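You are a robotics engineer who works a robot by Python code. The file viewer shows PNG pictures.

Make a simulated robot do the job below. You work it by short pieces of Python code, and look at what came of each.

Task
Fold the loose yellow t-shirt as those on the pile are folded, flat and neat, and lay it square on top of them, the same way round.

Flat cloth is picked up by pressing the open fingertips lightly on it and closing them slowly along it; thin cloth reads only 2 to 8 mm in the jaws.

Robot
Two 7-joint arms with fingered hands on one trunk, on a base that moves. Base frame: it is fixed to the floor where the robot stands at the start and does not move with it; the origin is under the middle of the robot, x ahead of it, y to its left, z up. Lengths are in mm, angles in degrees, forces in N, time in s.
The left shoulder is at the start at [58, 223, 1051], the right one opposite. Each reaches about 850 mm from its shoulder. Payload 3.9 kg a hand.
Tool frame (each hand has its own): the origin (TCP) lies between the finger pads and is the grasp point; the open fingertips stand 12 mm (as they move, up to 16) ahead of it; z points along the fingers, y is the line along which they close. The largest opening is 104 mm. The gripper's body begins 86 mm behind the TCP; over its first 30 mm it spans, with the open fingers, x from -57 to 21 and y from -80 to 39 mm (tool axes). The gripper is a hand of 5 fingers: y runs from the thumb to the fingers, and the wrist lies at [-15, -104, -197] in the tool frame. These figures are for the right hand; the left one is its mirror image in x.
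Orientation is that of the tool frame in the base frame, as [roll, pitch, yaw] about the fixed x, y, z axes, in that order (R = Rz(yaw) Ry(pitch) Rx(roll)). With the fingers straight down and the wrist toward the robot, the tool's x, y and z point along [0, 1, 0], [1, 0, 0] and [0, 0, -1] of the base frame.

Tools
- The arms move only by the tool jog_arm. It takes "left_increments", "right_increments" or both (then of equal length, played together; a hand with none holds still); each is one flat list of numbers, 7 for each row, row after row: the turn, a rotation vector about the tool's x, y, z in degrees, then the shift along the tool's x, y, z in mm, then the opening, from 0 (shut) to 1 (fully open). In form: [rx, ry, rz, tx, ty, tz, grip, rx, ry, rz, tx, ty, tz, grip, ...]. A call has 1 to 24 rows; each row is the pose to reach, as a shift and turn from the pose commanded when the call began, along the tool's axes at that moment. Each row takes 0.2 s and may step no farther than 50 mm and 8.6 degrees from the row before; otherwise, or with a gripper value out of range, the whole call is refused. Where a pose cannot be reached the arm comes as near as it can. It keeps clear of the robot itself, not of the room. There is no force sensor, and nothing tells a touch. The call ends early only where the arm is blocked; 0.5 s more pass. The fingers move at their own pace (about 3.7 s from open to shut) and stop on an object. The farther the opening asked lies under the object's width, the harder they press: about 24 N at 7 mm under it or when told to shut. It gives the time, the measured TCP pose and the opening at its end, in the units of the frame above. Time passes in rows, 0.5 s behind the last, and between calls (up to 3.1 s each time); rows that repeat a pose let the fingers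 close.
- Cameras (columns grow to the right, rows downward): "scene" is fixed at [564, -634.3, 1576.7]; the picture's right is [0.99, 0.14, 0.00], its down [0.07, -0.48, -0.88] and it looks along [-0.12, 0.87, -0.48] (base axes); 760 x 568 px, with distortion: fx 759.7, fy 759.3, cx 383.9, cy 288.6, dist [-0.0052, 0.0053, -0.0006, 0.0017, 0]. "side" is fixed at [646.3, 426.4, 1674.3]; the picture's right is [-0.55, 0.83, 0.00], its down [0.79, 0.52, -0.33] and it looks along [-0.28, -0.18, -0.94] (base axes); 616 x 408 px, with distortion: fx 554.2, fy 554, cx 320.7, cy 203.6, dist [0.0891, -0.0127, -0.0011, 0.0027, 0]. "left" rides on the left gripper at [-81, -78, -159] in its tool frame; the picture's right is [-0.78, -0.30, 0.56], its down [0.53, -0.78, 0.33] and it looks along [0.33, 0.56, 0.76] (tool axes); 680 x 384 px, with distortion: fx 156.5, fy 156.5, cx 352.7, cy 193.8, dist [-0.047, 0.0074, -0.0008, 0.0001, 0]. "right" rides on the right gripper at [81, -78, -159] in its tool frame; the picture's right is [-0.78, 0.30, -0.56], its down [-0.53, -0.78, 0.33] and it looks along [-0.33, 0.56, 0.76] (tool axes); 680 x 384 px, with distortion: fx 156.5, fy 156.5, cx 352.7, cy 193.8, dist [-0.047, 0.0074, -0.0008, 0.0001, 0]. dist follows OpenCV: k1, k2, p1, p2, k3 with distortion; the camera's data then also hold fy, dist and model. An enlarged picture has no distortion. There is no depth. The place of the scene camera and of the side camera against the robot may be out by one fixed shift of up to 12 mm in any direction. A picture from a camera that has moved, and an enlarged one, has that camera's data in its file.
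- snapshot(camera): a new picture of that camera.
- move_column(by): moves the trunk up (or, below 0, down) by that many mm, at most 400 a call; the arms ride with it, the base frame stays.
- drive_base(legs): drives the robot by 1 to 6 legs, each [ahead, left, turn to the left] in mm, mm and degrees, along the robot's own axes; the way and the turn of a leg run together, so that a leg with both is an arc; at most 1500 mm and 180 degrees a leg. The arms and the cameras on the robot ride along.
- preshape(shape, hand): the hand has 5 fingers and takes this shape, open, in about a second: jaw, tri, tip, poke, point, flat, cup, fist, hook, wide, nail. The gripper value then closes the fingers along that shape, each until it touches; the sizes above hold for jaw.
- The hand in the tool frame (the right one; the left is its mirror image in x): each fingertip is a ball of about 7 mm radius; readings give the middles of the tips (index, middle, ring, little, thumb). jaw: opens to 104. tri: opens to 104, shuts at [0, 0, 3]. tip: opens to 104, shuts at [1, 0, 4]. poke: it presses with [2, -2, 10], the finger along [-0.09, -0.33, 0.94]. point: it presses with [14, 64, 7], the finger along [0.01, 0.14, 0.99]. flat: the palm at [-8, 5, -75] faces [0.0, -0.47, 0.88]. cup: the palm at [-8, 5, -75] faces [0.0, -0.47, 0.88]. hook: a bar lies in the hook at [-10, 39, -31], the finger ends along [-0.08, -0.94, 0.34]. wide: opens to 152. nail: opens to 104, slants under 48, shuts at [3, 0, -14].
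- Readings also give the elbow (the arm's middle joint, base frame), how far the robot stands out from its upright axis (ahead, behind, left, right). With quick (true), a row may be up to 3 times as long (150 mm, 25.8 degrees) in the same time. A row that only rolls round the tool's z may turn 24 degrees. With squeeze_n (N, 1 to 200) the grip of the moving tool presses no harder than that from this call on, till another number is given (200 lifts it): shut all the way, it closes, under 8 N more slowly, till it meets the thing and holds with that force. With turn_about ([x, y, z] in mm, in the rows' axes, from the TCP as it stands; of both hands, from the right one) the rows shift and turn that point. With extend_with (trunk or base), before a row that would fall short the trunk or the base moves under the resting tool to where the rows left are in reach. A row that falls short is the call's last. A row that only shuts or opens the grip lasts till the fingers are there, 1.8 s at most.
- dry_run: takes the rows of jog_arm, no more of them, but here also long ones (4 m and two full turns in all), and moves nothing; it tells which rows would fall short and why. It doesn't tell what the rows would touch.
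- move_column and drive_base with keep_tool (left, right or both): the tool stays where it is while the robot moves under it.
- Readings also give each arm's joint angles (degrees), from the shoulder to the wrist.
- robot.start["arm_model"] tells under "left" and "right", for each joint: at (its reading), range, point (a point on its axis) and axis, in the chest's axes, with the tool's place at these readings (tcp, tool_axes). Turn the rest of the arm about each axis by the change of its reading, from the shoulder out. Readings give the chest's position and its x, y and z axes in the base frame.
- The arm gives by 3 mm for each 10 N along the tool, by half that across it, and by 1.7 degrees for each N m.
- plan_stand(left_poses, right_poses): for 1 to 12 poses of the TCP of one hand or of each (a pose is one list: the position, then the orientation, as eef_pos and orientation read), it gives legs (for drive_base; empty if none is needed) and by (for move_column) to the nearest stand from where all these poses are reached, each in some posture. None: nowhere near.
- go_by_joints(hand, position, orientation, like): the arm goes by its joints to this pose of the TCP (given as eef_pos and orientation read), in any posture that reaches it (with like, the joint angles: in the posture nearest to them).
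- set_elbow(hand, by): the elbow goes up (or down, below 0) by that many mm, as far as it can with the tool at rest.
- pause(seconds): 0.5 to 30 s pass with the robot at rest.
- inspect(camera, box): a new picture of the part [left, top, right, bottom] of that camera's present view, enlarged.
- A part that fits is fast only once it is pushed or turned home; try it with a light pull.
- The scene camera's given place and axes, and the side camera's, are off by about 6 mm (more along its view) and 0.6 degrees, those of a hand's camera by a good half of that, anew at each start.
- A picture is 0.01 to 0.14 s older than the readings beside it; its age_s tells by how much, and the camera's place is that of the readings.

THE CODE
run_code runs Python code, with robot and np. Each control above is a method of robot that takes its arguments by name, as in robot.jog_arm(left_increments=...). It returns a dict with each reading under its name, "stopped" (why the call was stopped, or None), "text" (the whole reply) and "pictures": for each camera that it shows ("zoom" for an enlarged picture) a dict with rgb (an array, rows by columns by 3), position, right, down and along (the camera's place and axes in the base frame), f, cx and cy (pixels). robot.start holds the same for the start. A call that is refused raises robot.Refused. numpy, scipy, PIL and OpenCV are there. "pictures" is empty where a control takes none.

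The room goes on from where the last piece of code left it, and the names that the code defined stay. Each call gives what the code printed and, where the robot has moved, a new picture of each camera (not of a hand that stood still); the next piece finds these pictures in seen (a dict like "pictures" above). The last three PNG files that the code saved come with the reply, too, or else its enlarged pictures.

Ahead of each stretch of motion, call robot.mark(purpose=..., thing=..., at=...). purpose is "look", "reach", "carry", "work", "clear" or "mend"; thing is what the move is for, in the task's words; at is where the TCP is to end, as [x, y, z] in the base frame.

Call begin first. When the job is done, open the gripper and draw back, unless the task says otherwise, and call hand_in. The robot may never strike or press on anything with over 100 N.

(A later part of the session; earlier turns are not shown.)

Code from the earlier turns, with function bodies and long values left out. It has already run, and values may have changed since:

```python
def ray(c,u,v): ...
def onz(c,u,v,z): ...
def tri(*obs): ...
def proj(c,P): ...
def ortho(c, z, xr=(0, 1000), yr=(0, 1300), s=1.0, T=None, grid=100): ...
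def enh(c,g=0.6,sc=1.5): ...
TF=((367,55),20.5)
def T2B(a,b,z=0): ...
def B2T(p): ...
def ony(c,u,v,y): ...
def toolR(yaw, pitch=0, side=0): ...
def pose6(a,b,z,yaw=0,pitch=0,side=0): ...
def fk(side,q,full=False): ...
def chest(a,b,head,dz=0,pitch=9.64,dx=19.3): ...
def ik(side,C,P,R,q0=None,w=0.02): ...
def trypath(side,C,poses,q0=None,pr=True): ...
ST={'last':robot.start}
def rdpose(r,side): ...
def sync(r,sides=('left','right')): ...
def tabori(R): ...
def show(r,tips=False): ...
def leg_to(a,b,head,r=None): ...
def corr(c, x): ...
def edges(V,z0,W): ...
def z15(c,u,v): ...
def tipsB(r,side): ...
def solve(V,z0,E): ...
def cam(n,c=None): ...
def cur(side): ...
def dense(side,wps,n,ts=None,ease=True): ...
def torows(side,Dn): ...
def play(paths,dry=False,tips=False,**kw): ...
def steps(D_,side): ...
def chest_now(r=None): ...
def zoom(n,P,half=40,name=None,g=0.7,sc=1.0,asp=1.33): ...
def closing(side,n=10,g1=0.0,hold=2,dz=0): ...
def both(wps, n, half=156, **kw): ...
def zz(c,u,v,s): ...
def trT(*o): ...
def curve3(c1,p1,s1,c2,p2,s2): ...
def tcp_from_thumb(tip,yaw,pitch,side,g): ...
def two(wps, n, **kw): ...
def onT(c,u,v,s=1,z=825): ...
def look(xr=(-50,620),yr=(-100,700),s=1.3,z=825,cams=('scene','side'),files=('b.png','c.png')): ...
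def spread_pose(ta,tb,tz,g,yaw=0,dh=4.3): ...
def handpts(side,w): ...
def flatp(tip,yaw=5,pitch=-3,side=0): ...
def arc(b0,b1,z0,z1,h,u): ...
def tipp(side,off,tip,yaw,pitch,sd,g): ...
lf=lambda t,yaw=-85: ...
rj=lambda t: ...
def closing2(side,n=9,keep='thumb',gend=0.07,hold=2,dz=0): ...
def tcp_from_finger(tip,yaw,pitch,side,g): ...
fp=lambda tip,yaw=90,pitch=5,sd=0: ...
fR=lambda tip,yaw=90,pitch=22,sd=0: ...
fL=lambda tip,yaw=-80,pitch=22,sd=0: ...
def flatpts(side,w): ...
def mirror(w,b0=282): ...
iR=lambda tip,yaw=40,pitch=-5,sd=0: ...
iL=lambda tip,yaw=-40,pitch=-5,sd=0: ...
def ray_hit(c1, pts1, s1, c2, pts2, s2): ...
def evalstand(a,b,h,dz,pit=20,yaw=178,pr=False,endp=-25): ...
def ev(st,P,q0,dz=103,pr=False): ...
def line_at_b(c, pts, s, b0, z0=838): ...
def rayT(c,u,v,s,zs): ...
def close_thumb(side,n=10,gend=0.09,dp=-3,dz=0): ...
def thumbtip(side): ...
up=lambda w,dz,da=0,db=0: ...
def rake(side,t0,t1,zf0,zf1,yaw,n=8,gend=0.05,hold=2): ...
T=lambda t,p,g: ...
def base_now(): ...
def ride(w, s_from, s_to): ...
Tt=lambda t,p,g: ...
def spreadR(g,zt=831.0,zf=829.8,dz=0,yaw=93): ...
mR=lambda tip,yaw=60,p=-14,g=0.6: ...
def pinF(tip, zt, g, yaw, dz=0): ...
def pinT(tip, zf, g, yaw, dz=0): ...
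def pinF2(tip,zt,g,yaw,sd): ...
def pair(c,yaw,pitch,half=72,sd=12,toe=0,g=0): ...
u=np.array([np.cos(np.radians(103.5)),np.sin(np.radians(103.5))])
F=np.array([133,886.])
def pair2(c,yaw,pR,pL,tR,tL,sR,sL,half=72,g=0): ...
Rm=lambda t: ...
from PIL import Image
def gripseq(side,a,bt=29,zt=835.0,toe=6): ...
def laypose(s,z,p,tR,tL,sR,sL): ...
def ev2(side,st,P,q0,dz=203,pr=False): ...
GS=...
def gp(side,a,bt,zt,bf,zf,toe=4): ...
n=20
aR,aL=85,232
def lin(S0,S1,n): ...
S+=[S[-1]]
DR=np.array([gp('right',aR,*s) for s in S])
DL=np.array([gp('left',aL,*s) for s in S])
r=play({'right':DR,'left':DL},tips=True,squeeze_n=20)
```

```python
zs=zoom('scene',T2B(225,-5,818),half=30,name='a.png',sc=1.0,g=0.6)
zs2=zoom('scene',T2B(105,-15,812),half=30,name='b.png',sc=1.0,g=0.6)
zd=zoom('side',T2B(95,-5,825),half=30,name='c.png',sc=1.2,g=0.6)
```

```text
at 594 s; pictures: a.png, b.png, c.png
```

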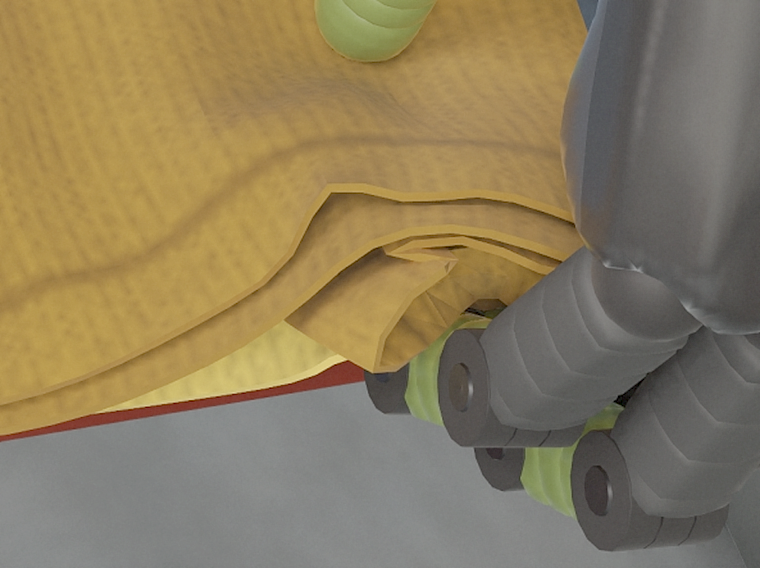

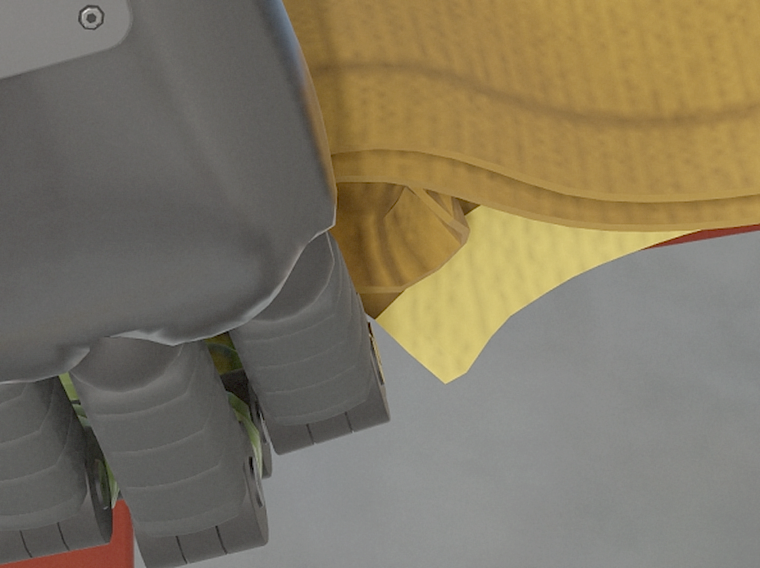

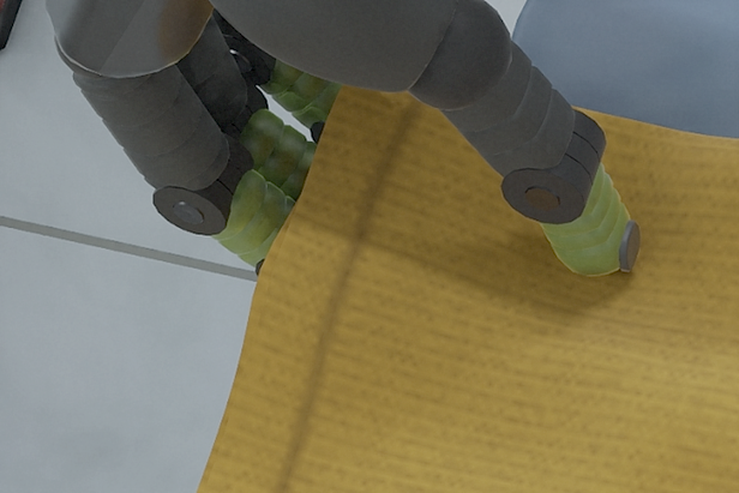

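```python
S=lin((40,835.3,-7,801),(37,835.5,-6,815),4)+lin((37,835.5,-6,815),(33,835.5,-4,828),4)+lin((33,835.5,-4,828),(29,836.5,6,836),4)
DR=np.array([gp('right',aR,*s) for s in S]);DL=np.array([gp('left',aL,*s) for s in S])
def shut(D,n=3):
    w=D[-1].copy();w[6]=0;return np.vstack([D]+[w]*n)
DR=shut(DR);DL=shut(DL)
print(steps(DR,'right'),steps(DL,'left'),np.round(DR[:,6]*104))
robot.mark(purpose='reach',thing='the open end of the folded yellow t-shirt',at=list(map(float,T2B(*DR[-1][:3]))))
r=play({'right':DR,'left':DL},tips=True,squeeze_n=14)
for s in ('right','left'): print(np.array([B2T(p) for p in tipsB(r,s)]).round(1))
zs=zoom('scene',T2B(160,10,840),half=66,name='a.png',sc=1.0)
zr=zoom('right',T2B(232,15,840),half=55,name='b.png',sc=1.2)
zl=zoom('left',T2B(87,15,840),half=55,name='c.png',sc=1.2)
```

```text
(np.float64(1.9), np.float64(4.2)) (np.float64(1.9), np.float64(4.2)) [40. 38. 35. 33. 30. 27. 25. 23. 19. 15. 12.  8.  0.  0.  0.]
t 598.1 stopped None base [-194.  314.] -61.0 chest [-205.  341. 1260.] pitch 0.1
  left [232.8  17.9 840. ] [-94.    0.3 -12.7] w 12.6 dev [0.8 0.7 0.5] q [ 34.  52. -52.  90.  75. -44.  -6.] elb [ 287.  416. 1089.]
    tips [[-4.7, 13.2, 3.8], [11.6, 13.3, 3.2], [27.0, 7.8, 0.6], [42.8, 11.0, -12.3], [-2.0, -7.2, 0.7]]
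  right [ 85.8  17.6 839.1] [-86.1   0.5  12.2] w 13.4 dev [ 0.6  0.3 -0.4] q [ 39.   0. -79.  90.  -1. -96. 106.] elb [-267.   25. 1007.]
    tips [[5.4, 13.5, 3.4], [-10.9, 12.9, 4.4], [-27.5, 9.2, 0.4], [-43.1, 11.0, -12.4], [0.4, -5.9, 0.0]]
[[ 92.7   4.5 837. ]
 [ 77.    4.  832.6]
 [ 59.7   6.5 833. ]
 [ 41.9   3.6 842.2]
 [ 85.8  23.5 839.1]]
[[226.5   5.1 837.4]
 [242.5   3.9 834.4]
 [258.4   8.2 833.5]
 [276.4   3.8 842.6]
 [231.2  25.2 839.7]]
at 598 s; pictures: scene, right, left, side, a.png, b.png, c.png
```

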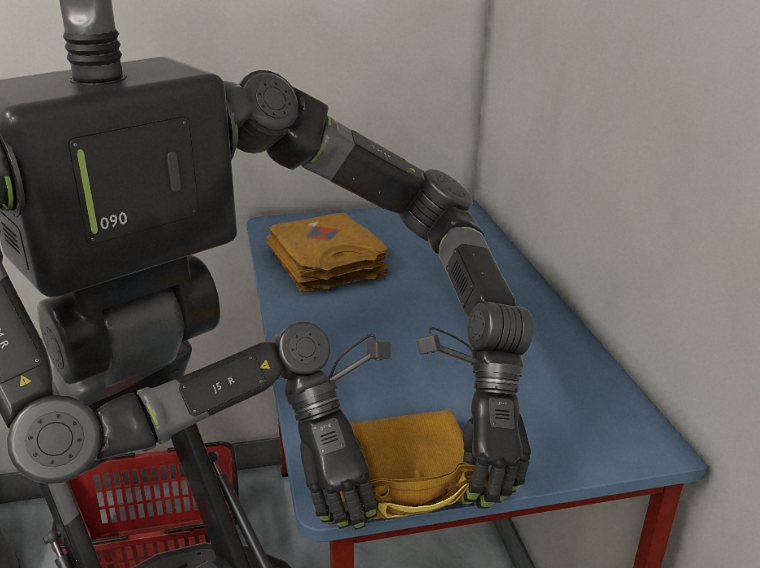

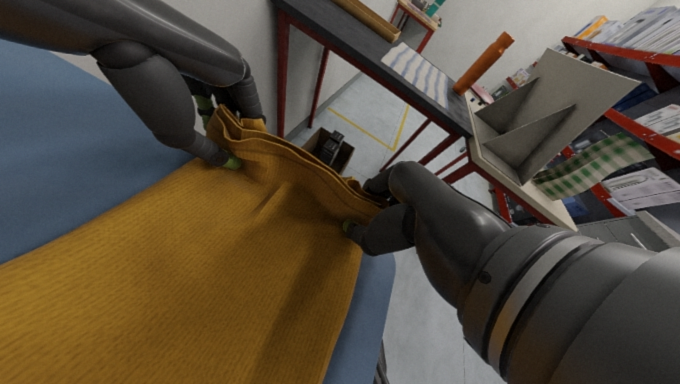

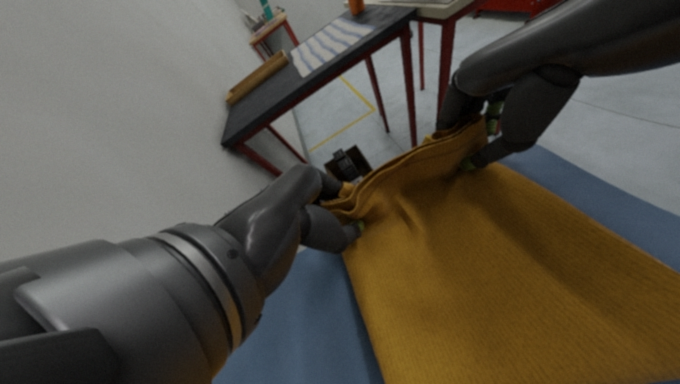

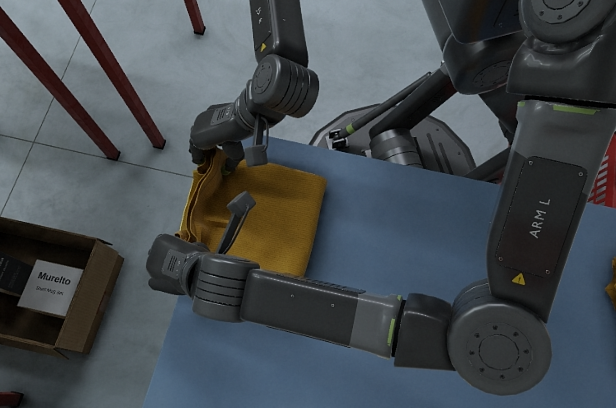

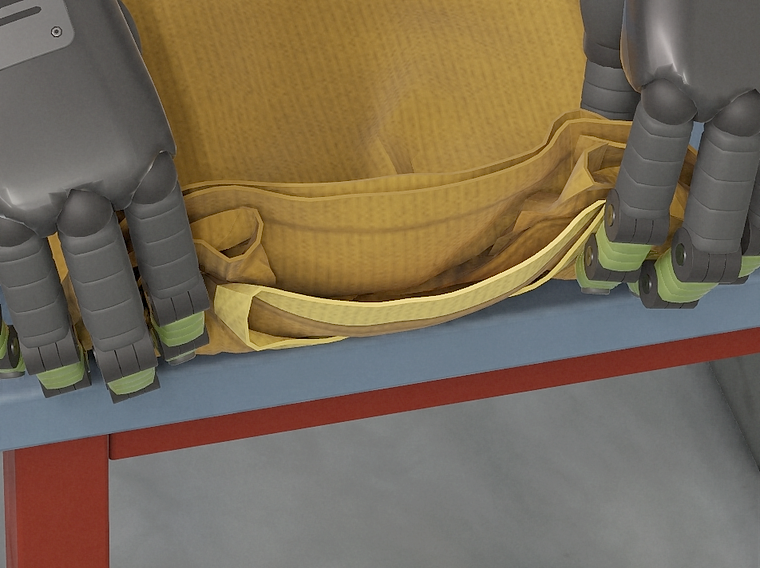

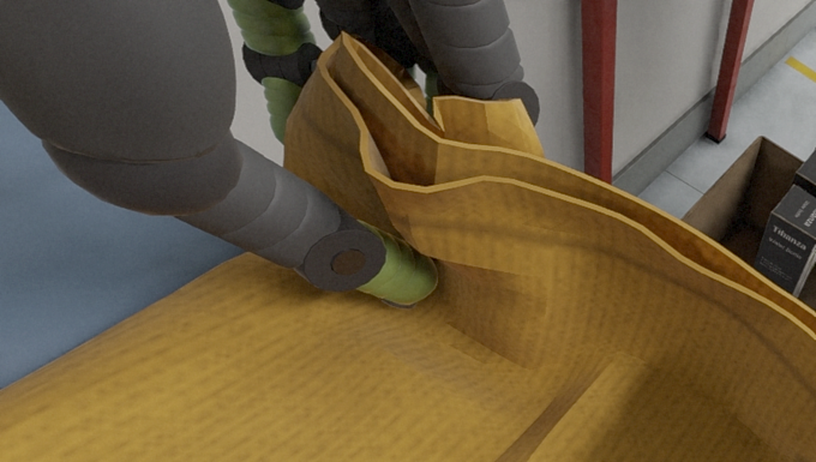

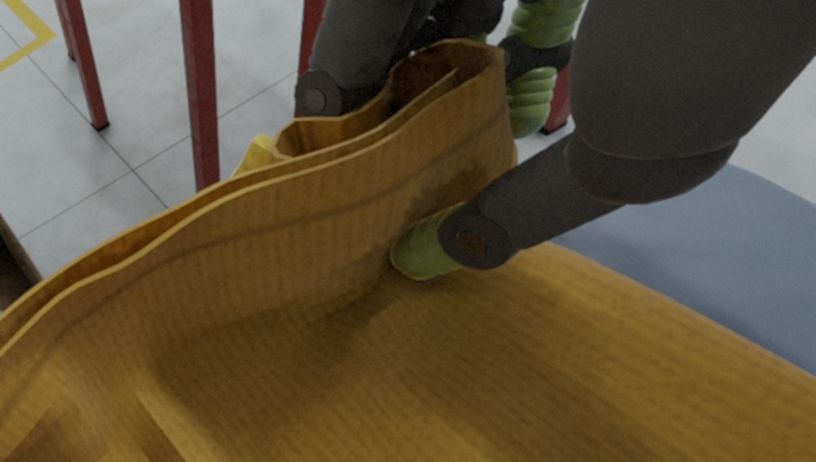

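```python
zs2=zoom('scene',T2B(92,5,840),half=26,name='a.png',sc=1.0,g=0.6)
zs=zoom('scene',T2B(228,5,845),half=26,name='b.png',sc=1.0,g=0.6)
zd=zoom('side',T2B(95,10,845),half=28,name='c.png',sc=1.2,g=0.6)
```

```text
at 598 s; pictures: a.png, b.png, c.png
```

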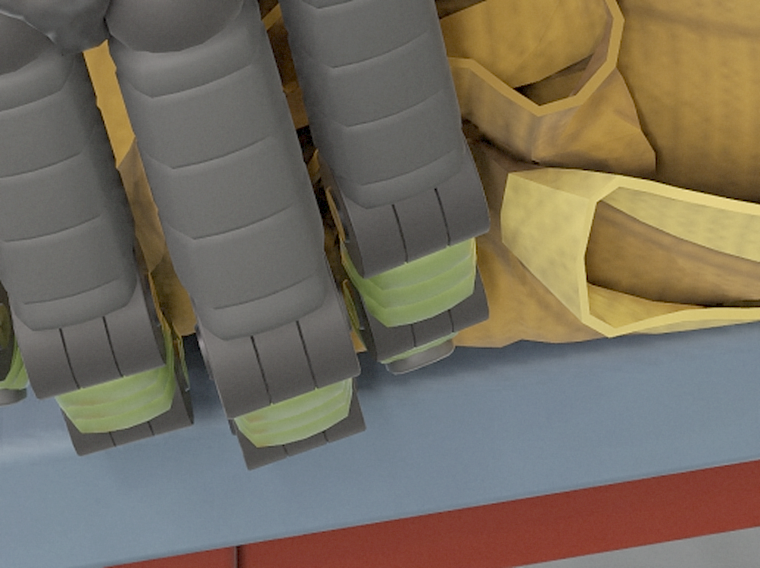

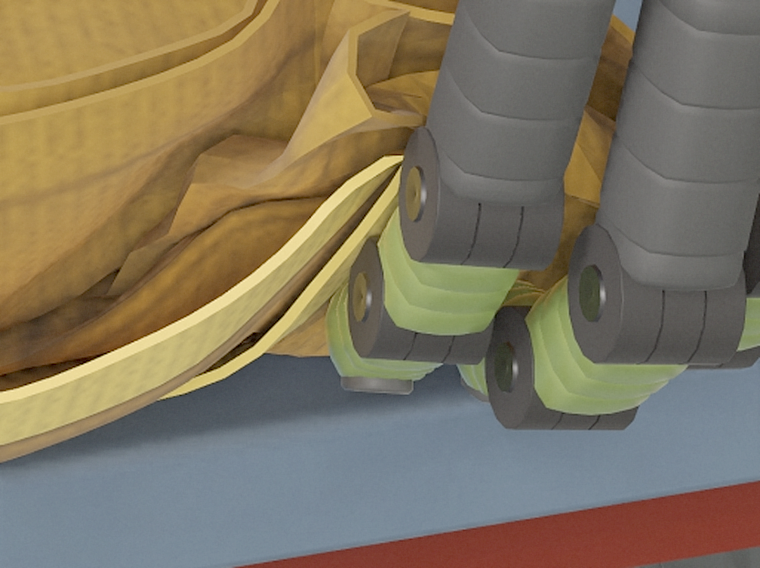

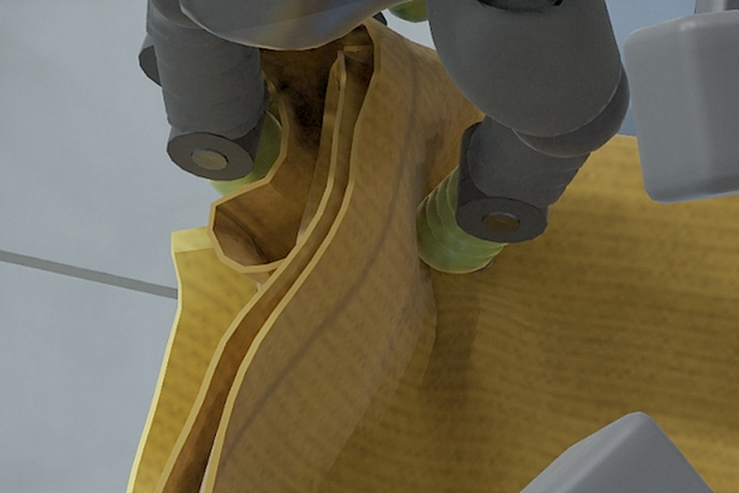

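```python
HALF=73.3
def PP(c,yaw,p,toe=4,sd=12.5): return pair(c,yaw,p,half=HALF,sd=sd,toe=toe,g=0)
LW=[PP((159,26,880),-90,1),PP((159,48,950),-89,5)]
LW2=[PP((158,72,1030),-84,10),PP((152,70,1085),-76,12),PP((140,40,1125),-66,12)]
for i,side in enumerate(('right','left')): print(ev2(side,base_now(),[w[i] for w in LW+LW2],ST['last'][side+'_joint angles'],pr=True)[:3])
n=12
DR=dense('right',[w[0] for w in LW],n);DL=dense('left',[w[1] for w in LW],n)
print(steps(DR,'right'),steps(DL,'left'))
robot.mark(purpose='carry',thing='the folded yellow t-shirt',at=list(map(float,T2B(*DR[-1][:3]))))
r=play({'right':DR,'left':DL},tips=True,squeeze_n=20)
zs=zoom('scene',T2B(160,50,900),half=85,name='a.png',sc=1.0)
```

```text
right [ 86.  26. 880. -86.   1.  12.] 0 0 [  41.   -1.  -78.   95.   -0. -103.  105.] elb [-257.   21. 1015.] wr [  21.  130. 1067.]
right [ 86.  47. 950. -85.   5.  12.] 0 0 [  45.   -5.  -78.  102.   -1. -114.  102.] elb [-231.   18. 1033.] wr [  18.  162. 1130.]
right [  85.   64. 1030.  -80.   10.   12.] 0 0 [  26.  -19.  -61.  110.  -34. -115.   65.] elb [-209.  131.  991.] wr [   5.  188. 1198.]
right [  81.   52. 1085.  -72.   12.   12.] 0 0 [  29.  -22.  -55.  116.  -33. -115.   51.] elb [-192.  130. 1004.] wr [ -17.  169. 1248.]
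right [  73.   10. 1125.  -62.   12.   12.] 0 0 [  35.  -20.  -43.  119.  -20. -114.   38.] elb [-185.   96. 1021.] wr [ -44.  108. 1288.]
(0.0, 0, 6)
left [232.  26. 880. -94.   1. -12.] 0 0 [ 36.  55. -50.  96.  76. -47.  -4.] elb [ 293.  430. 1107.] wr [ 297.  130. 1067.]
left [232.  49. 950. -93.   5. -12.] 0 0 [ 35.  65. -46. 108.  80. -46.   1.] elb [ 306.  469. 1146.] wr [ 296.  167. 1130.]
left [ 231.   80. 1030.  -88.   10.  -12.] 0 0 [ 35.  79. -42. 121.  82. -41.  12.] elb [ 310.  519. 1207.] wr [ 283.  217. 1198.]
left [ 223.   88. 1085.  -80.   12.  -12.] 0 0 [ 38.  84. -38. 129.  74. -44.  32.] elb [ 307.  535. 1234.] wr [ 255.  237. 1248.]
left [ 207.   70. 1125.  -70.   12.  -12.] 0 0 [ 47.  75. -36. 134.  64. -63.  51.] elb [ 317.  495. 1208.] wr [ 212.  222. 1288.]
(0.0, 10, 4)
(np.float64(11.9), np.float64(0.7)) (np.float64(12.0), np.float64(0.7))
t 601.0 stopped None base [-194.  314.] -61.0 chest [-205.  341. 1260.] pitch 0.1
  left [233.9  49.9 950.2] [-92.8   5.  -12.7] w 4.5 dev [1.3 1.1 0.2] q [ 35.  65. -46. 109.  79. -46.   3.] elb [ 310.  469. 1145.]
    tips [[-7.6, 12.3, 4.8], [10.9, 11.1, 4.1], [27.3, 4.5, 0.2], [42.1, 6.2, -11.5], [-1.7, -7.5, 1.8]]
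  right [ 87.1  47.2 949.3] [-85.    5.   12.5] w 6.4 dev [ 1.2  0.9 -0.7] q [  53.   -4.  -84.  103.   10. -114.  112.] elb [-223.  -13. 1066.]
    tips [[6.9, 12.1, 3.7], [-11.3, 12.5, 3.7], [-27.5, 6.5, 1.2], [-42.7, 6.6, -12.9], [2.5, -6.2, 0.9]]
at 601 s; pictures: scene, right, left, side, a.png
```

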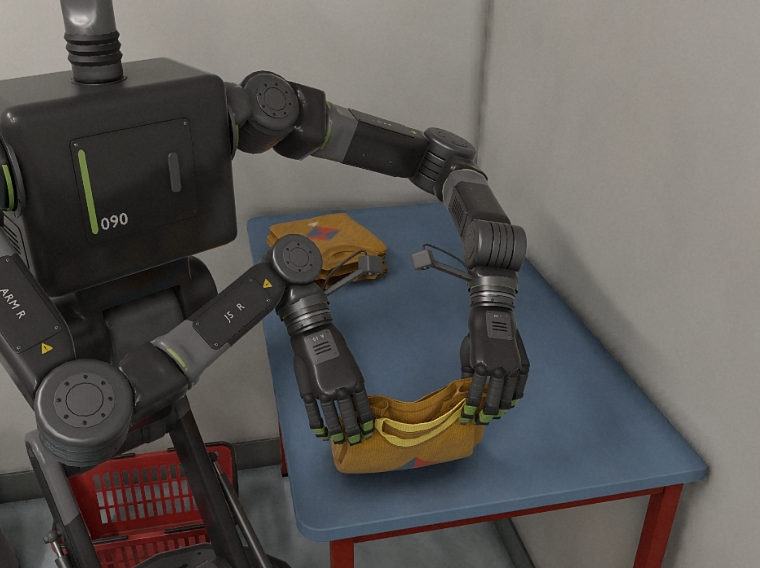

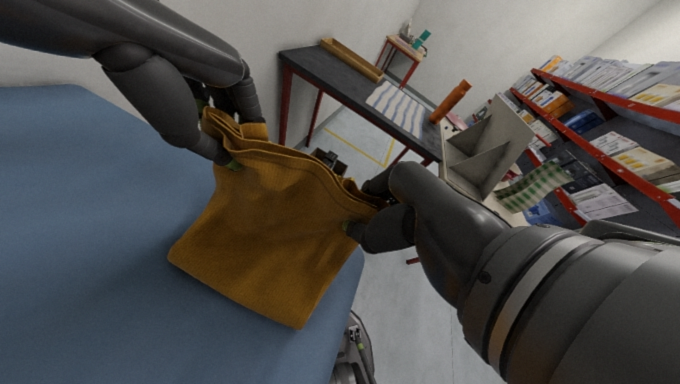

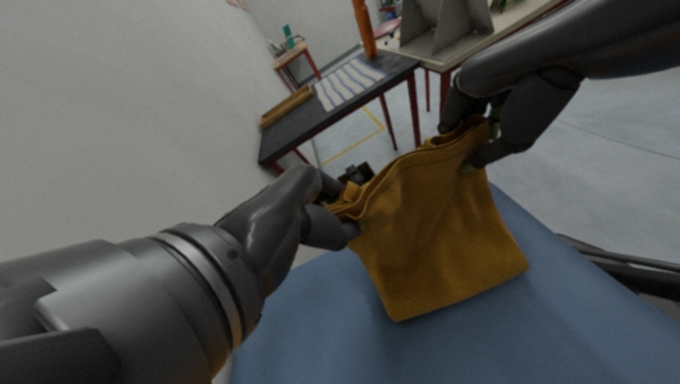

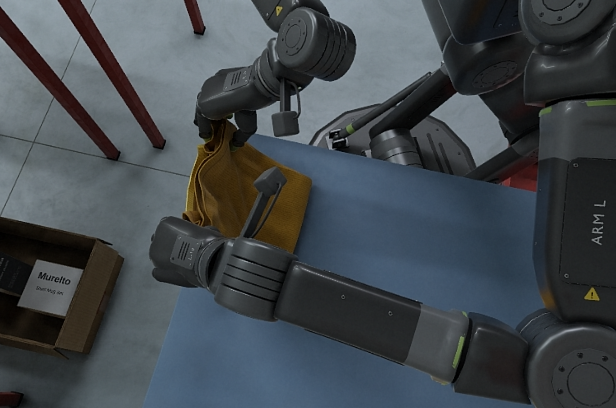

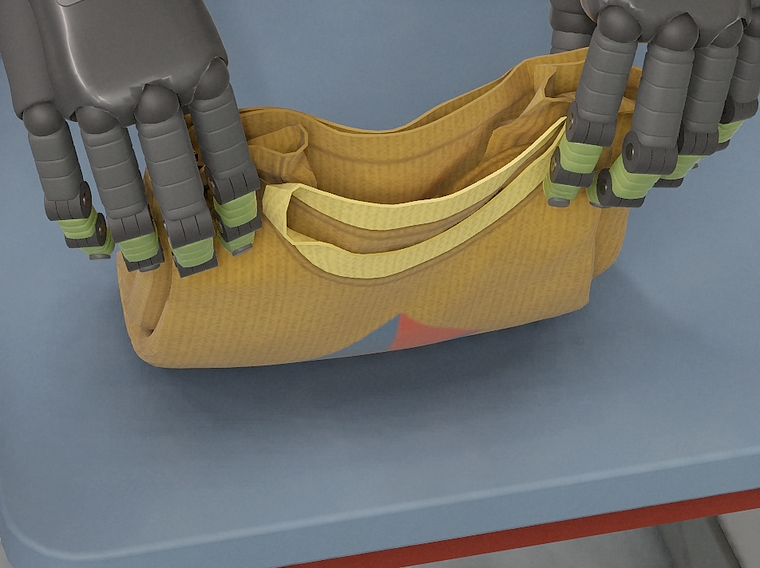

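```python
HALF=75
LW2=[PP((158,56,1005),-81,7),PP((152,45,1065),-68,9),PP((128,-15,1110),-55,10),PP((101,-90,1125),-46,10)]
for i,side in enumerate(('right','left')): print(ev2(side,base_now(),[w[i] for w in LW2],ST['last'][side+'_joint angles'],pr=True)[:3])
n=22;ts=[5.5,11,16.5,22]
DR=dense('right',[w[0] for w in LW2],n,ts=ts);DL=dense('left',[w[1] for w in LW2],n,ts=ts)
print(steps(DR,'right'),steps(DL,'left'),np.linalg.norm(DR[:,:3]-DL[:,:3],axis=1).round())
r=play({'right':DR,'left':DL},dry=True)
```

```text
right [  84.   44. 1005.  -77.    7.   12.] 0 0 [  59.   -2.  -81.  110.   14. -115.  105.] elb [-222.  -33. 1093.] wr [-1.00e+00  1.55e+02  1.18e+03]
right [  82.   17. 1065.  -64.    9.   12.] 0 0 [  66.    5.  -74.  116.   22. -107.   93.] elb [-246.  -69. 1129.] wr [ -27.  111. 1236.]
right [  67.  -58. 1110.  -51.   10.   12.] 0 0 [ 69.  18. -64. 115.  35. -91.  73.] elb [-314. -105. 1155.] wr [ -63.   11. 1278.]
right [  47. -142. 1125.  -42.   10.   12.] 0 0 [ 70.  27. -58. 105.  49. -76.  51.] elb [-366. -116. 1165.] wr [ -92.  -94. 1293.]
(0.0, 0, 6)
left [ 232.   68. 1005.  -85.    7.  -12.] 0 0 [ 34.  73. -42. 118.  74. -45.  18.] elb [ 310.  500. 1181.] wr [ 278.  199. 1180.]
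left [ 222.   73. 1065.  -72.    9.  -12.] 0 0 [ 37.  76. -36. 130.  61. -54.  45.] elb [ 312.  508. 1198.] wr [ 235.  217. 1236.]
left [ 189.   28. 1110.  -59.   10.  -12.] 0 0 [ 52.  58. -41. 132.  48. -82.  65.] elb [ 315.  410. 1158.] wr [ 169.  174. 1278.]
left [ 155.  -38. 1125.  -50.   10.  -12.] 0 0 [ 62.  39. -49. 124.  36. -98.  74.] elb [ 290.  300. 1147.] wr [ 112.  103. 1293.]
(0.0, 12, 4)
(np.float64(21.7), np.float64(3.2)) (np.float64(18.1), np.float64(3.2)) [147. 147. 148. 148. 149. 150. 150. 150. 150. 150. 150. 150. 150. 150.
 150. 150. 150. 150. 150. 150. 150. 150.]
every row is in reach
left fingertips at the last pose, as now bent (base frame): [[534.0, 61.0, 1123.0], [542.0, 77.0, 1120.0], [544.0, 95.0, 1119.0], [553.0, 109.0, 1128.0], [520.0, 75.0, 1122.0]]
right fingertips at the last pose, as now bent (base frame): [[476.0, -59.0, 1124.0], [470.0, -75.0, 1120.0], [459.0, -88.0, 1119.0], [452.0, -105.0, 1128.0], [457.0, -57.0, 1123.0]]
at 601 s; pictures: scene, side
```

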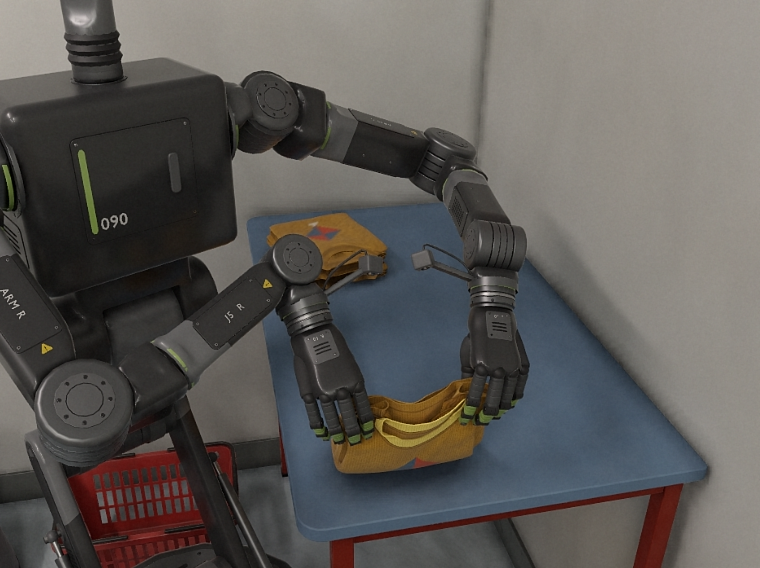

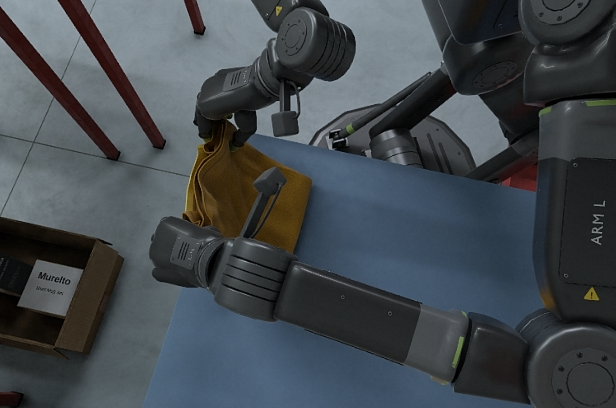

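```python
n=13;ts=[5.5,11,13]
W=[PP((158,56,1005),-81,7),PP((152,45,1065),-68,9),PP((147,35,1085),-64,9)]
DR=dense('right',[w[0] for w in W],n,ts=ts);DL=dense('left',[w[1] for w in W],n,ts=ts)
print(steps(DR,'right'),steps(DL,'left'))
robot.mark(purpose='carry',thing='the folded yellow t-shirt',at=list(map(float,T2B(*DR[-1][:3]))))
r=play({'right':DR,'left':DL},tips=True)
zs=zoom('scene',T2B(147,35,990),half=110,name='a.png',sc=1.0)
```

```text
(np.float64(15.1), np.float64(3.1)) (np.float64(14.0), np.float64(3.1))
t 604.5 stopped None base [-194.  314.] -61.0 chest [-205.  340. 1261.] pitch 0.1
  left [ 216.1   67.8 1084.7] [-68.    9.1 -12.6] w 4.5 dev [ 1.6  0.5 -0.3] q [ 41.  73. -36. 133.  58. -63.  53.] elb [ 318.  491. 1191.]
    tips [[-7.6, 12.3, 4.8], [10.9, 11.1, 4.1], [27.3, 4.5, 0.2], [42.1, 6.2, -11.5], [-0.4, -5.7, 1.6]]
  right [  80.7    2.2 1084.5] [-59.8   9.   12.4] w 6.4 dev [ 1.   0.4 -0.5] q [ 76.  10. -79. 117.  33. -99.  96.] elb [-266.  -99. 1187.]
    tips [[6.9, 12.1, 3.7], [-11.3, 11.4, 3.7], [-27.5, 6.5, 1.2], [-42.7, 6.6, -12.9], [2.8, -6.7, 1.0]]
at 605 s; pictures: scene, right, left, side, a.png
```

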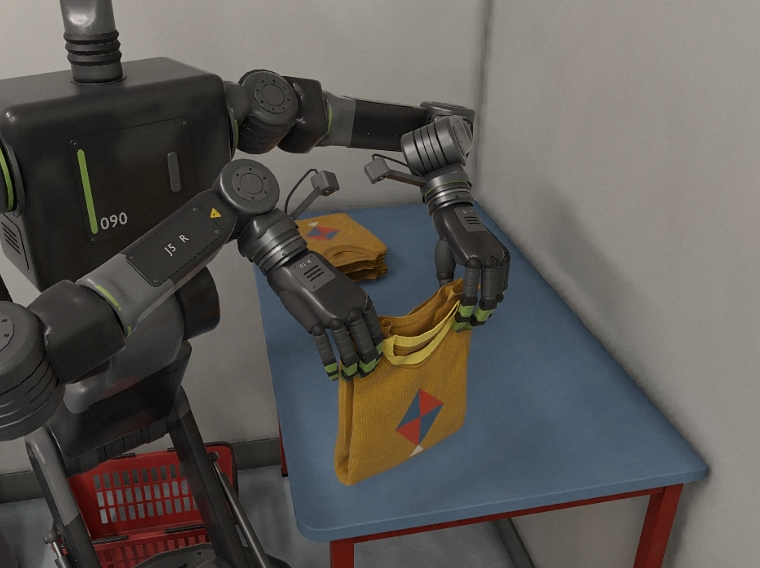

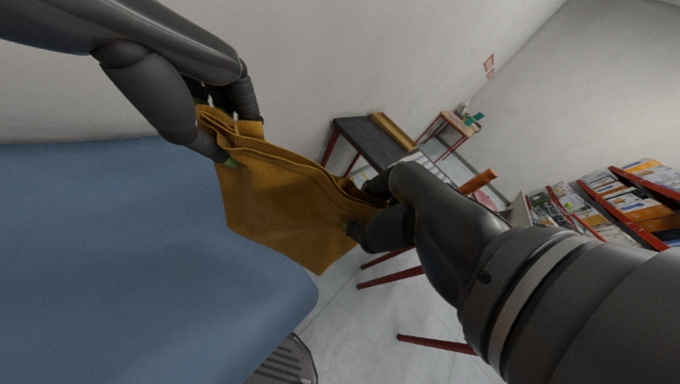

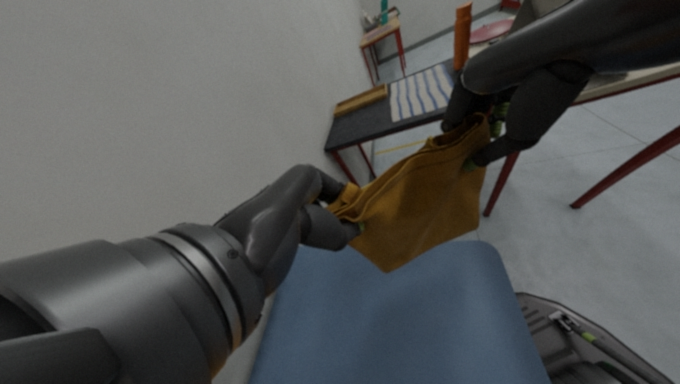

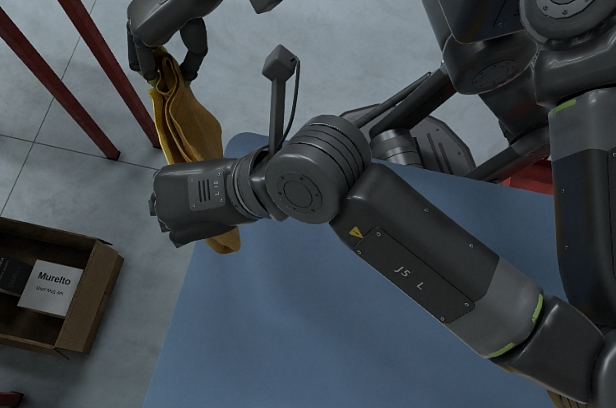

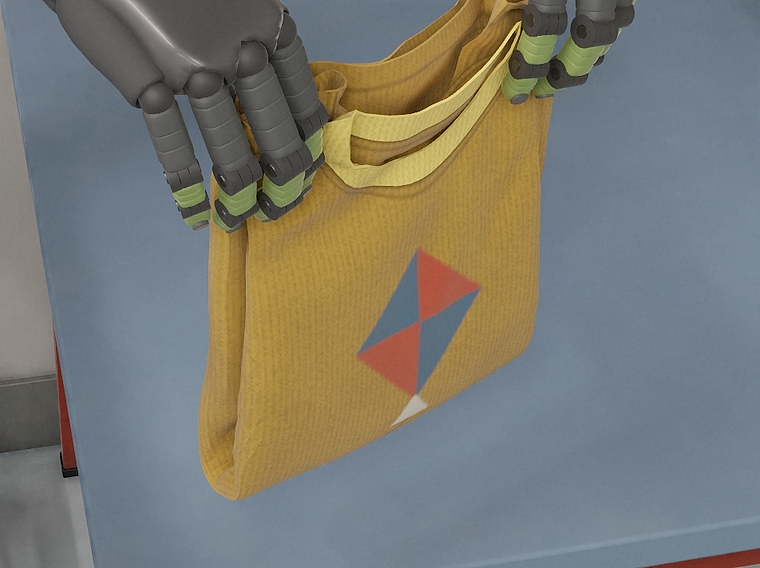

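```python
cR=cam('right',robot.snapshot(camera='right')['pictures']['right']);cL=cam('left',robot.snapshot(camera='left')['pictures']['left'])
r=ST['last'];pR=B2T(rdpose(r,'right')[0]);pL=B2T(rdpose(r,'left')[0]);mid=(pR+pL)/2
nn=(pL-pR)[:2];nn/=np.linalg.norm(nn);ff=np.array([nn[1],-nn[0]])
def rel(p): d=np.array(p)-mid;return np.round([d[:2]@ff,d[:2]@nn,d[2]],1)
for nm,o in (('botR',[zz(cR,318,275,1),zz(cL,478,229,1),zz(zs,222,494,1)]),('botL',[zz(cR,229,228,1),zz(cL,386,272,1),zz(zs,528,348,1)])):
    p,e=trT(*o);p2,e2=trT(*o[:2]);print(nm,rel(p),e,rel(p2),e2)
# front-face points on the vertical plane 'fwd' mm ahead of the grip line
def onface(c,u_,v_,fwd):
    a=B2T(onz(*zz(c,u_,v_,1),1000));b=B2T(onz(*zz(c,u_,v_,1),900))
    fa=(a-mid)[:2]@ff;fb=(b-mid)[:2]@ff;t=(fwd-fa)/(fb-fa);return rel(a+t*(b-a))
for nm,uv in (('print',(420,321)),('print top',(418,247)),('print bot',(417,396)),('neck',(375,187)),('frontR edge mid',(243,350)),('frontL edge mid',(540,230)),('botR',(235,498)),('botL',(532,345)),('collar R',(350,112)),('collar L',(520,28))):
    print(nm,[onface(zs,*uv,f).tolist() for f in (5,15,25)])
```

```text
botR [ -20.7  -97.9 -187.5] [3.5, 7.8, 10.9] [ -29.7  -95.5 -164. ] [0.2, 0.2]
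botL [ -13.5  102.1 -198.2] [6.8, 7.2, 12.4] [ -21.4   91.8 -181.1] [2.4, 2.4]
print [[5.0, 19.9, -123.1], [15.0, 10.8, -112.4], [25.0, 1.7, -101.6]]
print top [[5.0, 16.5, -76.0], [15.0, 7.5, -66.1], [25.0, -1.6, -56.2]]
print bot [[5.0, 20.1, -171.5], [15.0, 11.0, -160.0], [25.0, 1.8, -148.4]]
neck [[5.0, -12.1, -28.5], [15.0, -20.7, -19.5], [25.0, -29.3, -10.4]]
frontR edge mid [[5.0, -89.4, -86.7], [15.0, -96.6, -76.6], [25.0, -103.8, -66.5]]
frontL edge mid [[5.0, 101.2, -103.2], [15.0, 90.6, -92.8], [25.0, 80.1, -82.4]]
botR [[5.0, -95.2, -174.2], [15.0, -102.3, -162.6], [25.0, -109.5, -151.0]]
botL [[5.0, 101.9, -179.2], [15.0, 91.4, -167.5], [25.0, 80.8, -155.8]]
collar R [[5.0, -28.2, 19.2], [15.0, -36.5, 27.4], [25.0, -44.8, 35.7]]
collar L [[5.0, 76.6, 26.2], [15.0, 66.4, 34.3], [25.0, 56.3, 42.5]]
at 606 s; pictures: none, as the robot has not moved
```

```python
s0=np.array(base_now());s1=np.array([-174,333,69.])
W=PP((122,-42,1130),-53,9)
# check the later path from the pile stand
Wr=[ride(np.array(w),s0,s1) for w in W];print(np.round(Wr))
def LP(s,z,p,tR=2,tL=-12,sR=12.5,sL=-10,lat=0,yaw=103.5):
    c=F-u*s+lat*np.array([-u[1],u[0]]);return pair2((*c,z),yaw,p,p,tR,tL,sR,sL,half=HALF)
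n=8
DR=dense('right',[W[0]],n);DL=dense('left',[W[1]],n);print(steps(DR,'right'),steps(DL,'left'))
robot.mark(purpose='carry',thing='the folded yellow t-shirt',at=list(map(float,T2B(*DR[-1][:3]))))
r=play({'right':DR,'left':DL})
lay=[(0,1110,6),(-5,1075,6),(50,1050,8),(120,1000,12),(170,940,16),(192,905,18)]
for st in (s1,(-174,333,72),(-174,333,66),(-174,310,69)):
  for tR,tL,sR,sL in [(4,-4,12.5,-12.5),(0,-10,12.5,-12),(0,-20,12.5,-7)]:
    out=[]
    for i,side in enumerate(('right','left')):
        w0=np.array(ride(np.array(W[i]),s0,np.array(st)));w1=np.array(LP(*lay[0],tR,tL,sR,sL)[i])
        P=[w0+(w1-w0)*t for t in (0,.25,.5,.75)]+[LP(*l,tR,tL,sR,sL)[i] for l in lay]
        out.append(ev2(side,st,P,r[side+'_joint angles'])[:3])
    a,b=LP(*lay[-1],tR,tL,sR,sL);a0,b0=LP(*lay[0],tR,tL,sR,sL)
    print(st,(tR,tL,sR,sL),out,np.linalg.norm(handpts('right',a)['cam']-handpts('left',b)['cam']).round(),np.linalg.norm(handpts('right',a0)['cam']-handpts('left',b0)['cam']).round())
```

```text
[[ -31.  787. 1130.   81.    9.   12.    0.]
 [-177.  821. 1130.   73.    9.  -12.    0.]]
(np.float64(15.7), np.float64(1.7)) (np.float64(13.2), np.float64(1.7))
t 608.2 stopped None base [-194.  314.] -61.0 chest [-206.  339. 1261.] pitch 0.2
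  left [ 183.     2.7 1129.4] [-57.1   9.1 -12.5] w 4.5 dev [ 1.2 -0.  -0.6] q [ 58.  51. -43. 129.  47. -90.  66.] elb [ 315.  363. 1159.]
  right [  63.4  -87.5 1129.8] [-49.2   8.9  12.4] w 6.2 dev [ 1.3  0.1 -0.2] q [ 79.  24. -70. 112.  46. -82.  73.] elb [-340. -124. 1211.]
[-174.  333.   69.] (4, -4, 12.5, -12.5) [(0.0, 33, 4), (0.0, 6, 6)] 79.0 74.0
[-174.  333.   69.] (0, -10, 12.5, -12) [(0.0, 33, 4), (0.0, 10, 6)] 82.0 77.0
[-174.  333.   69.] (0, -20, 12.5, -7) [(0.0, 33, 4), (0.0, 14, 6)] 92.0 82.0
(-174, 333, 72) (4, -4, 12.5, -12.5) [(0.0, 33, 4), (0.0, 8, 6)] 79.0 74.0
(-174, 333, 72) (0, -10, 12.5, -12) [(0.0, 33, 4), (0.0, 12, 6)] 82.0 77.0
(-174, 333, 72) (0, -20, 12.5, -7) [(0.0, 33, 4), (0.0, 14, 2)] 92.0 82.0
(-174, 333, 66) (4, -4, 12.5, -12.5) [(0.0, 30, 4), (0.0, 5, 6)] 79.0 74.0
(-174, 333, 66) (0, -10, 12.5, -12) [(0.0, 33, 4), (0.0, 8, 6)] 82.0 77.0
(-174, 333, 66) (0, -20, 12.5, -7) [(0.0, 33, 4), (0.0, 12, 6)] 92.0 82.0
(-174, 310, 69) (4, -4, 12.5, -12.5) [(0.0, 21, 4), (0.0, 9, 6)] 79.0 74.0
(-174, 310, 69) (0, -10, 12.5, -12) [(0.0, 30, 4), (0.0, 13, 6)] 82.0 77.0
(-174, 310, 69) (0, -20, 12.5, -7) [(0.0, 30, 4), (0.0, 16, 4)] 92.0 82.0
at 608 s; pictures: scene, right, left, side
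```

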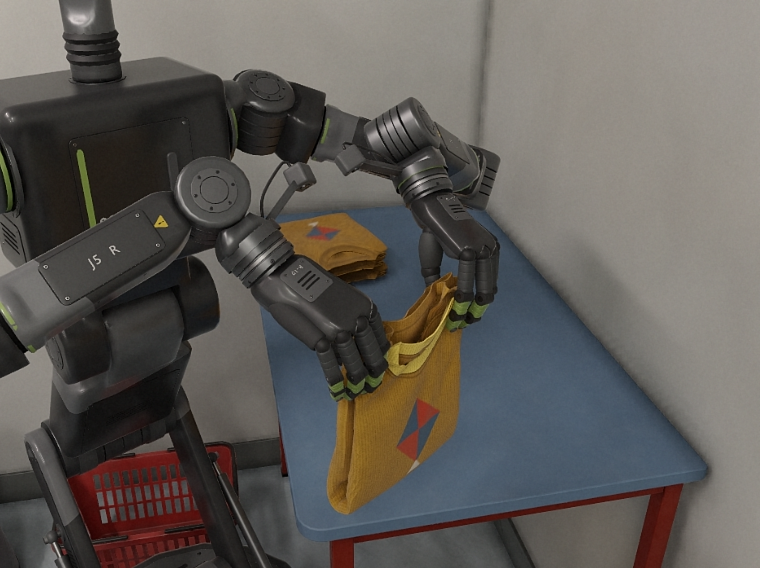

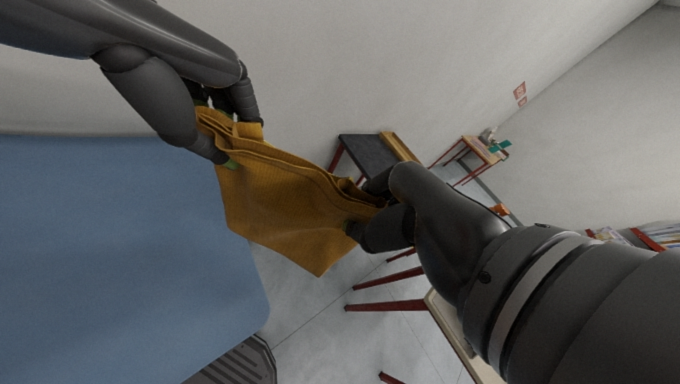

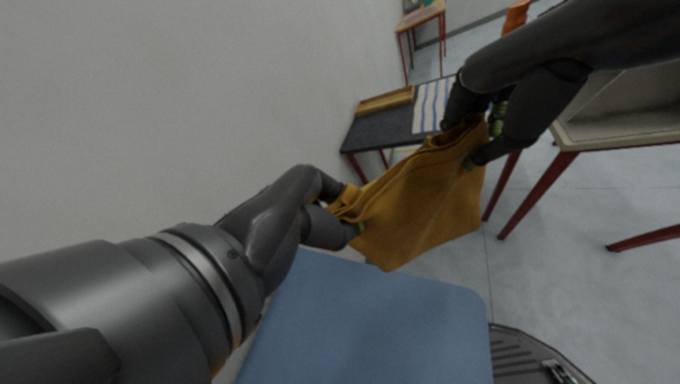

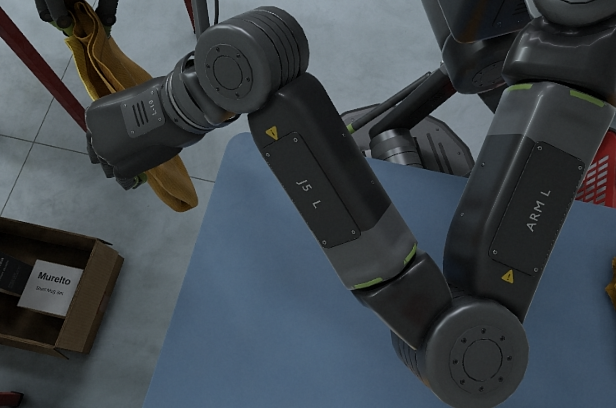

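```python
s0=np.array(base_now());s1=np.array([-176,328,71.])
leg=leg_to(*s1);print(leg)
robot.mark(purpose='carry',thing='the folded yellow t-shirt',at=list(map(float,T2B(*ride(cur('right'),s0,s1)[:3]))))
r=robot.drive_base(legs=[leg]);sync(r);show(r,True);print(r['text'][-200:])
```

```text
[23.822399850195655, 15.448893176941608, 132.0]
t 613.9 stopped None base [-178.  326.] 70.3 chest [-186.  302. 1261.] pitch 0.2
  left [-192.9  816.  1129.3] [ 74.5   9.1 -12.6] w 3.9 dev [0. 0. 0.] q [ 58.  51. -43. 129.  47. -89.  66.] elb [-549.  675. 1159.]
    tips [[-7.8, 10.0, 3.7], [10.5, 12.8, 4.7], [27.3, 4.5, 0.2], [42.1, 6.2, -11.5], [3.9, -6.1, 0.6]]
  right [ -46.1  786.8 1129.6] [82.4  8.9 12.4] w 5.3 dev [0. 0. 0.] q [ 79.  24. -70. 112.  46. -82.  73.] elb [ 249.  509. 1211.]
    tips [[6.9, 12.1, 3.7], [-10.9, 10.1, 2.9], [-26.7, 5.4, 1.1], [-43.8, 6.3, -12.4], [4.6, -5.5, 1.1]]
heading: [86.4, 298.1, 90.8]
stands out: [520.0, 310.0, 550.0, 410.0]
chest position: [86.8, 272.7, 1260.9]
chest axes: [[-0.0161, 0.9999, -0.0028], [-0.9999, -0.0161, -0.001], [-0.0011, 0.0028, 1.0]]
at 614 s; pictures: scene, right, left, side
```

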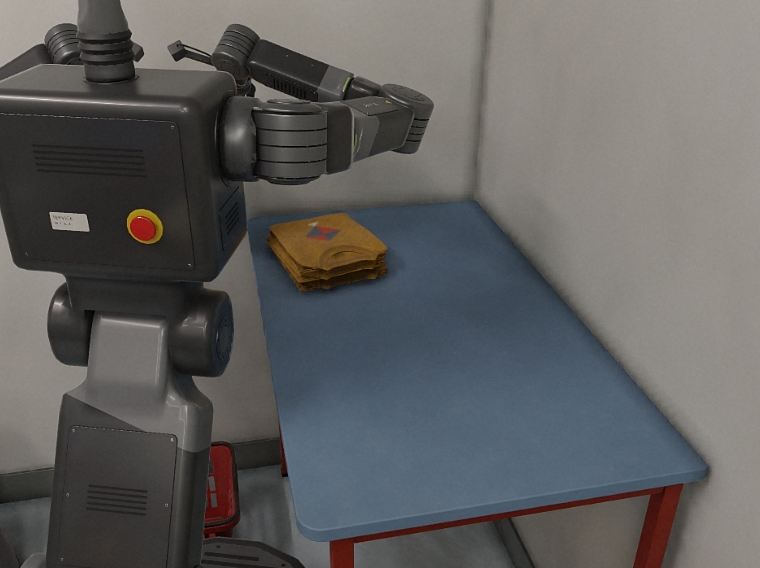

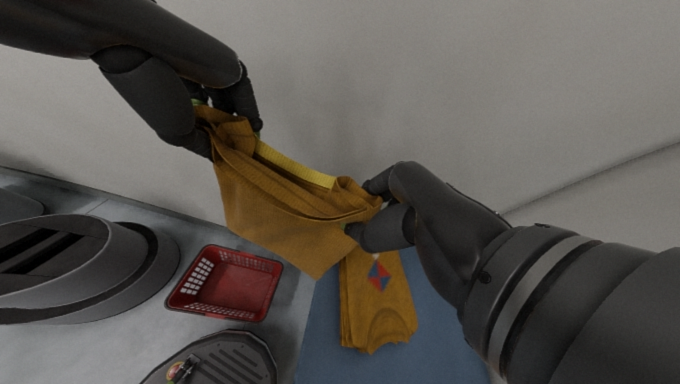

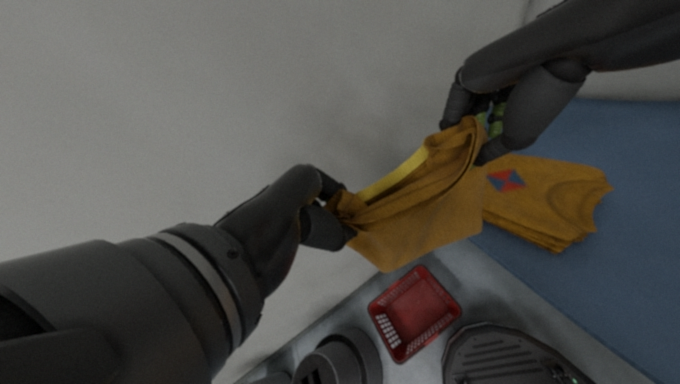

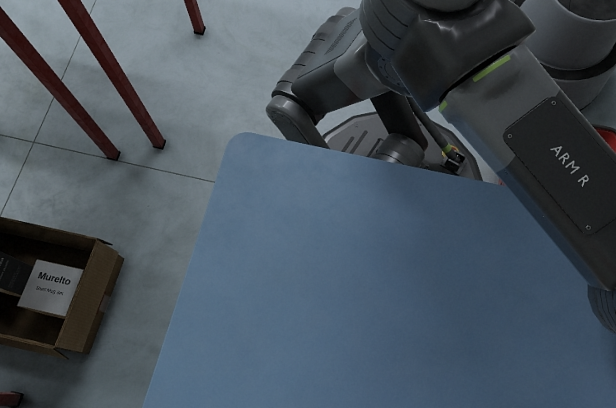

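```python
r=ST['last']
zr=zoom('right',(rdpose(r,'left')[0]*0.6+rdpose(r,'right')[0]*0.4),half=75,name='a.png',sc=1.3,g=0.6)
zl=zoom('left',(rdpose(r,'left')[0]*0.4+rdpose(r,'right')[0]*0.6),half=75,name='b.png',sc=1.3,g=0.6)
zp=zoom('right',T2B(158,775,879),half=70);zp2=zoom('left',T2B(158,775,879),half=70)
A=ortho(zp,879,xr=(0,330),yr=(590,940),s=1.8,T=TF,grid=50);B=ortho(zp2,879,xr=(0,330),yr=(590,940),s=1.8,T=TF,grid=50)
im=Image.new('RGB',(A.size[0]*2,A.size[1]));im.paste(A,(0,0));im.paste(B,(A.size[0],0));im.save('c.png')
```

```text
at 615 s; pictures: a.png, b.png, c.png
```

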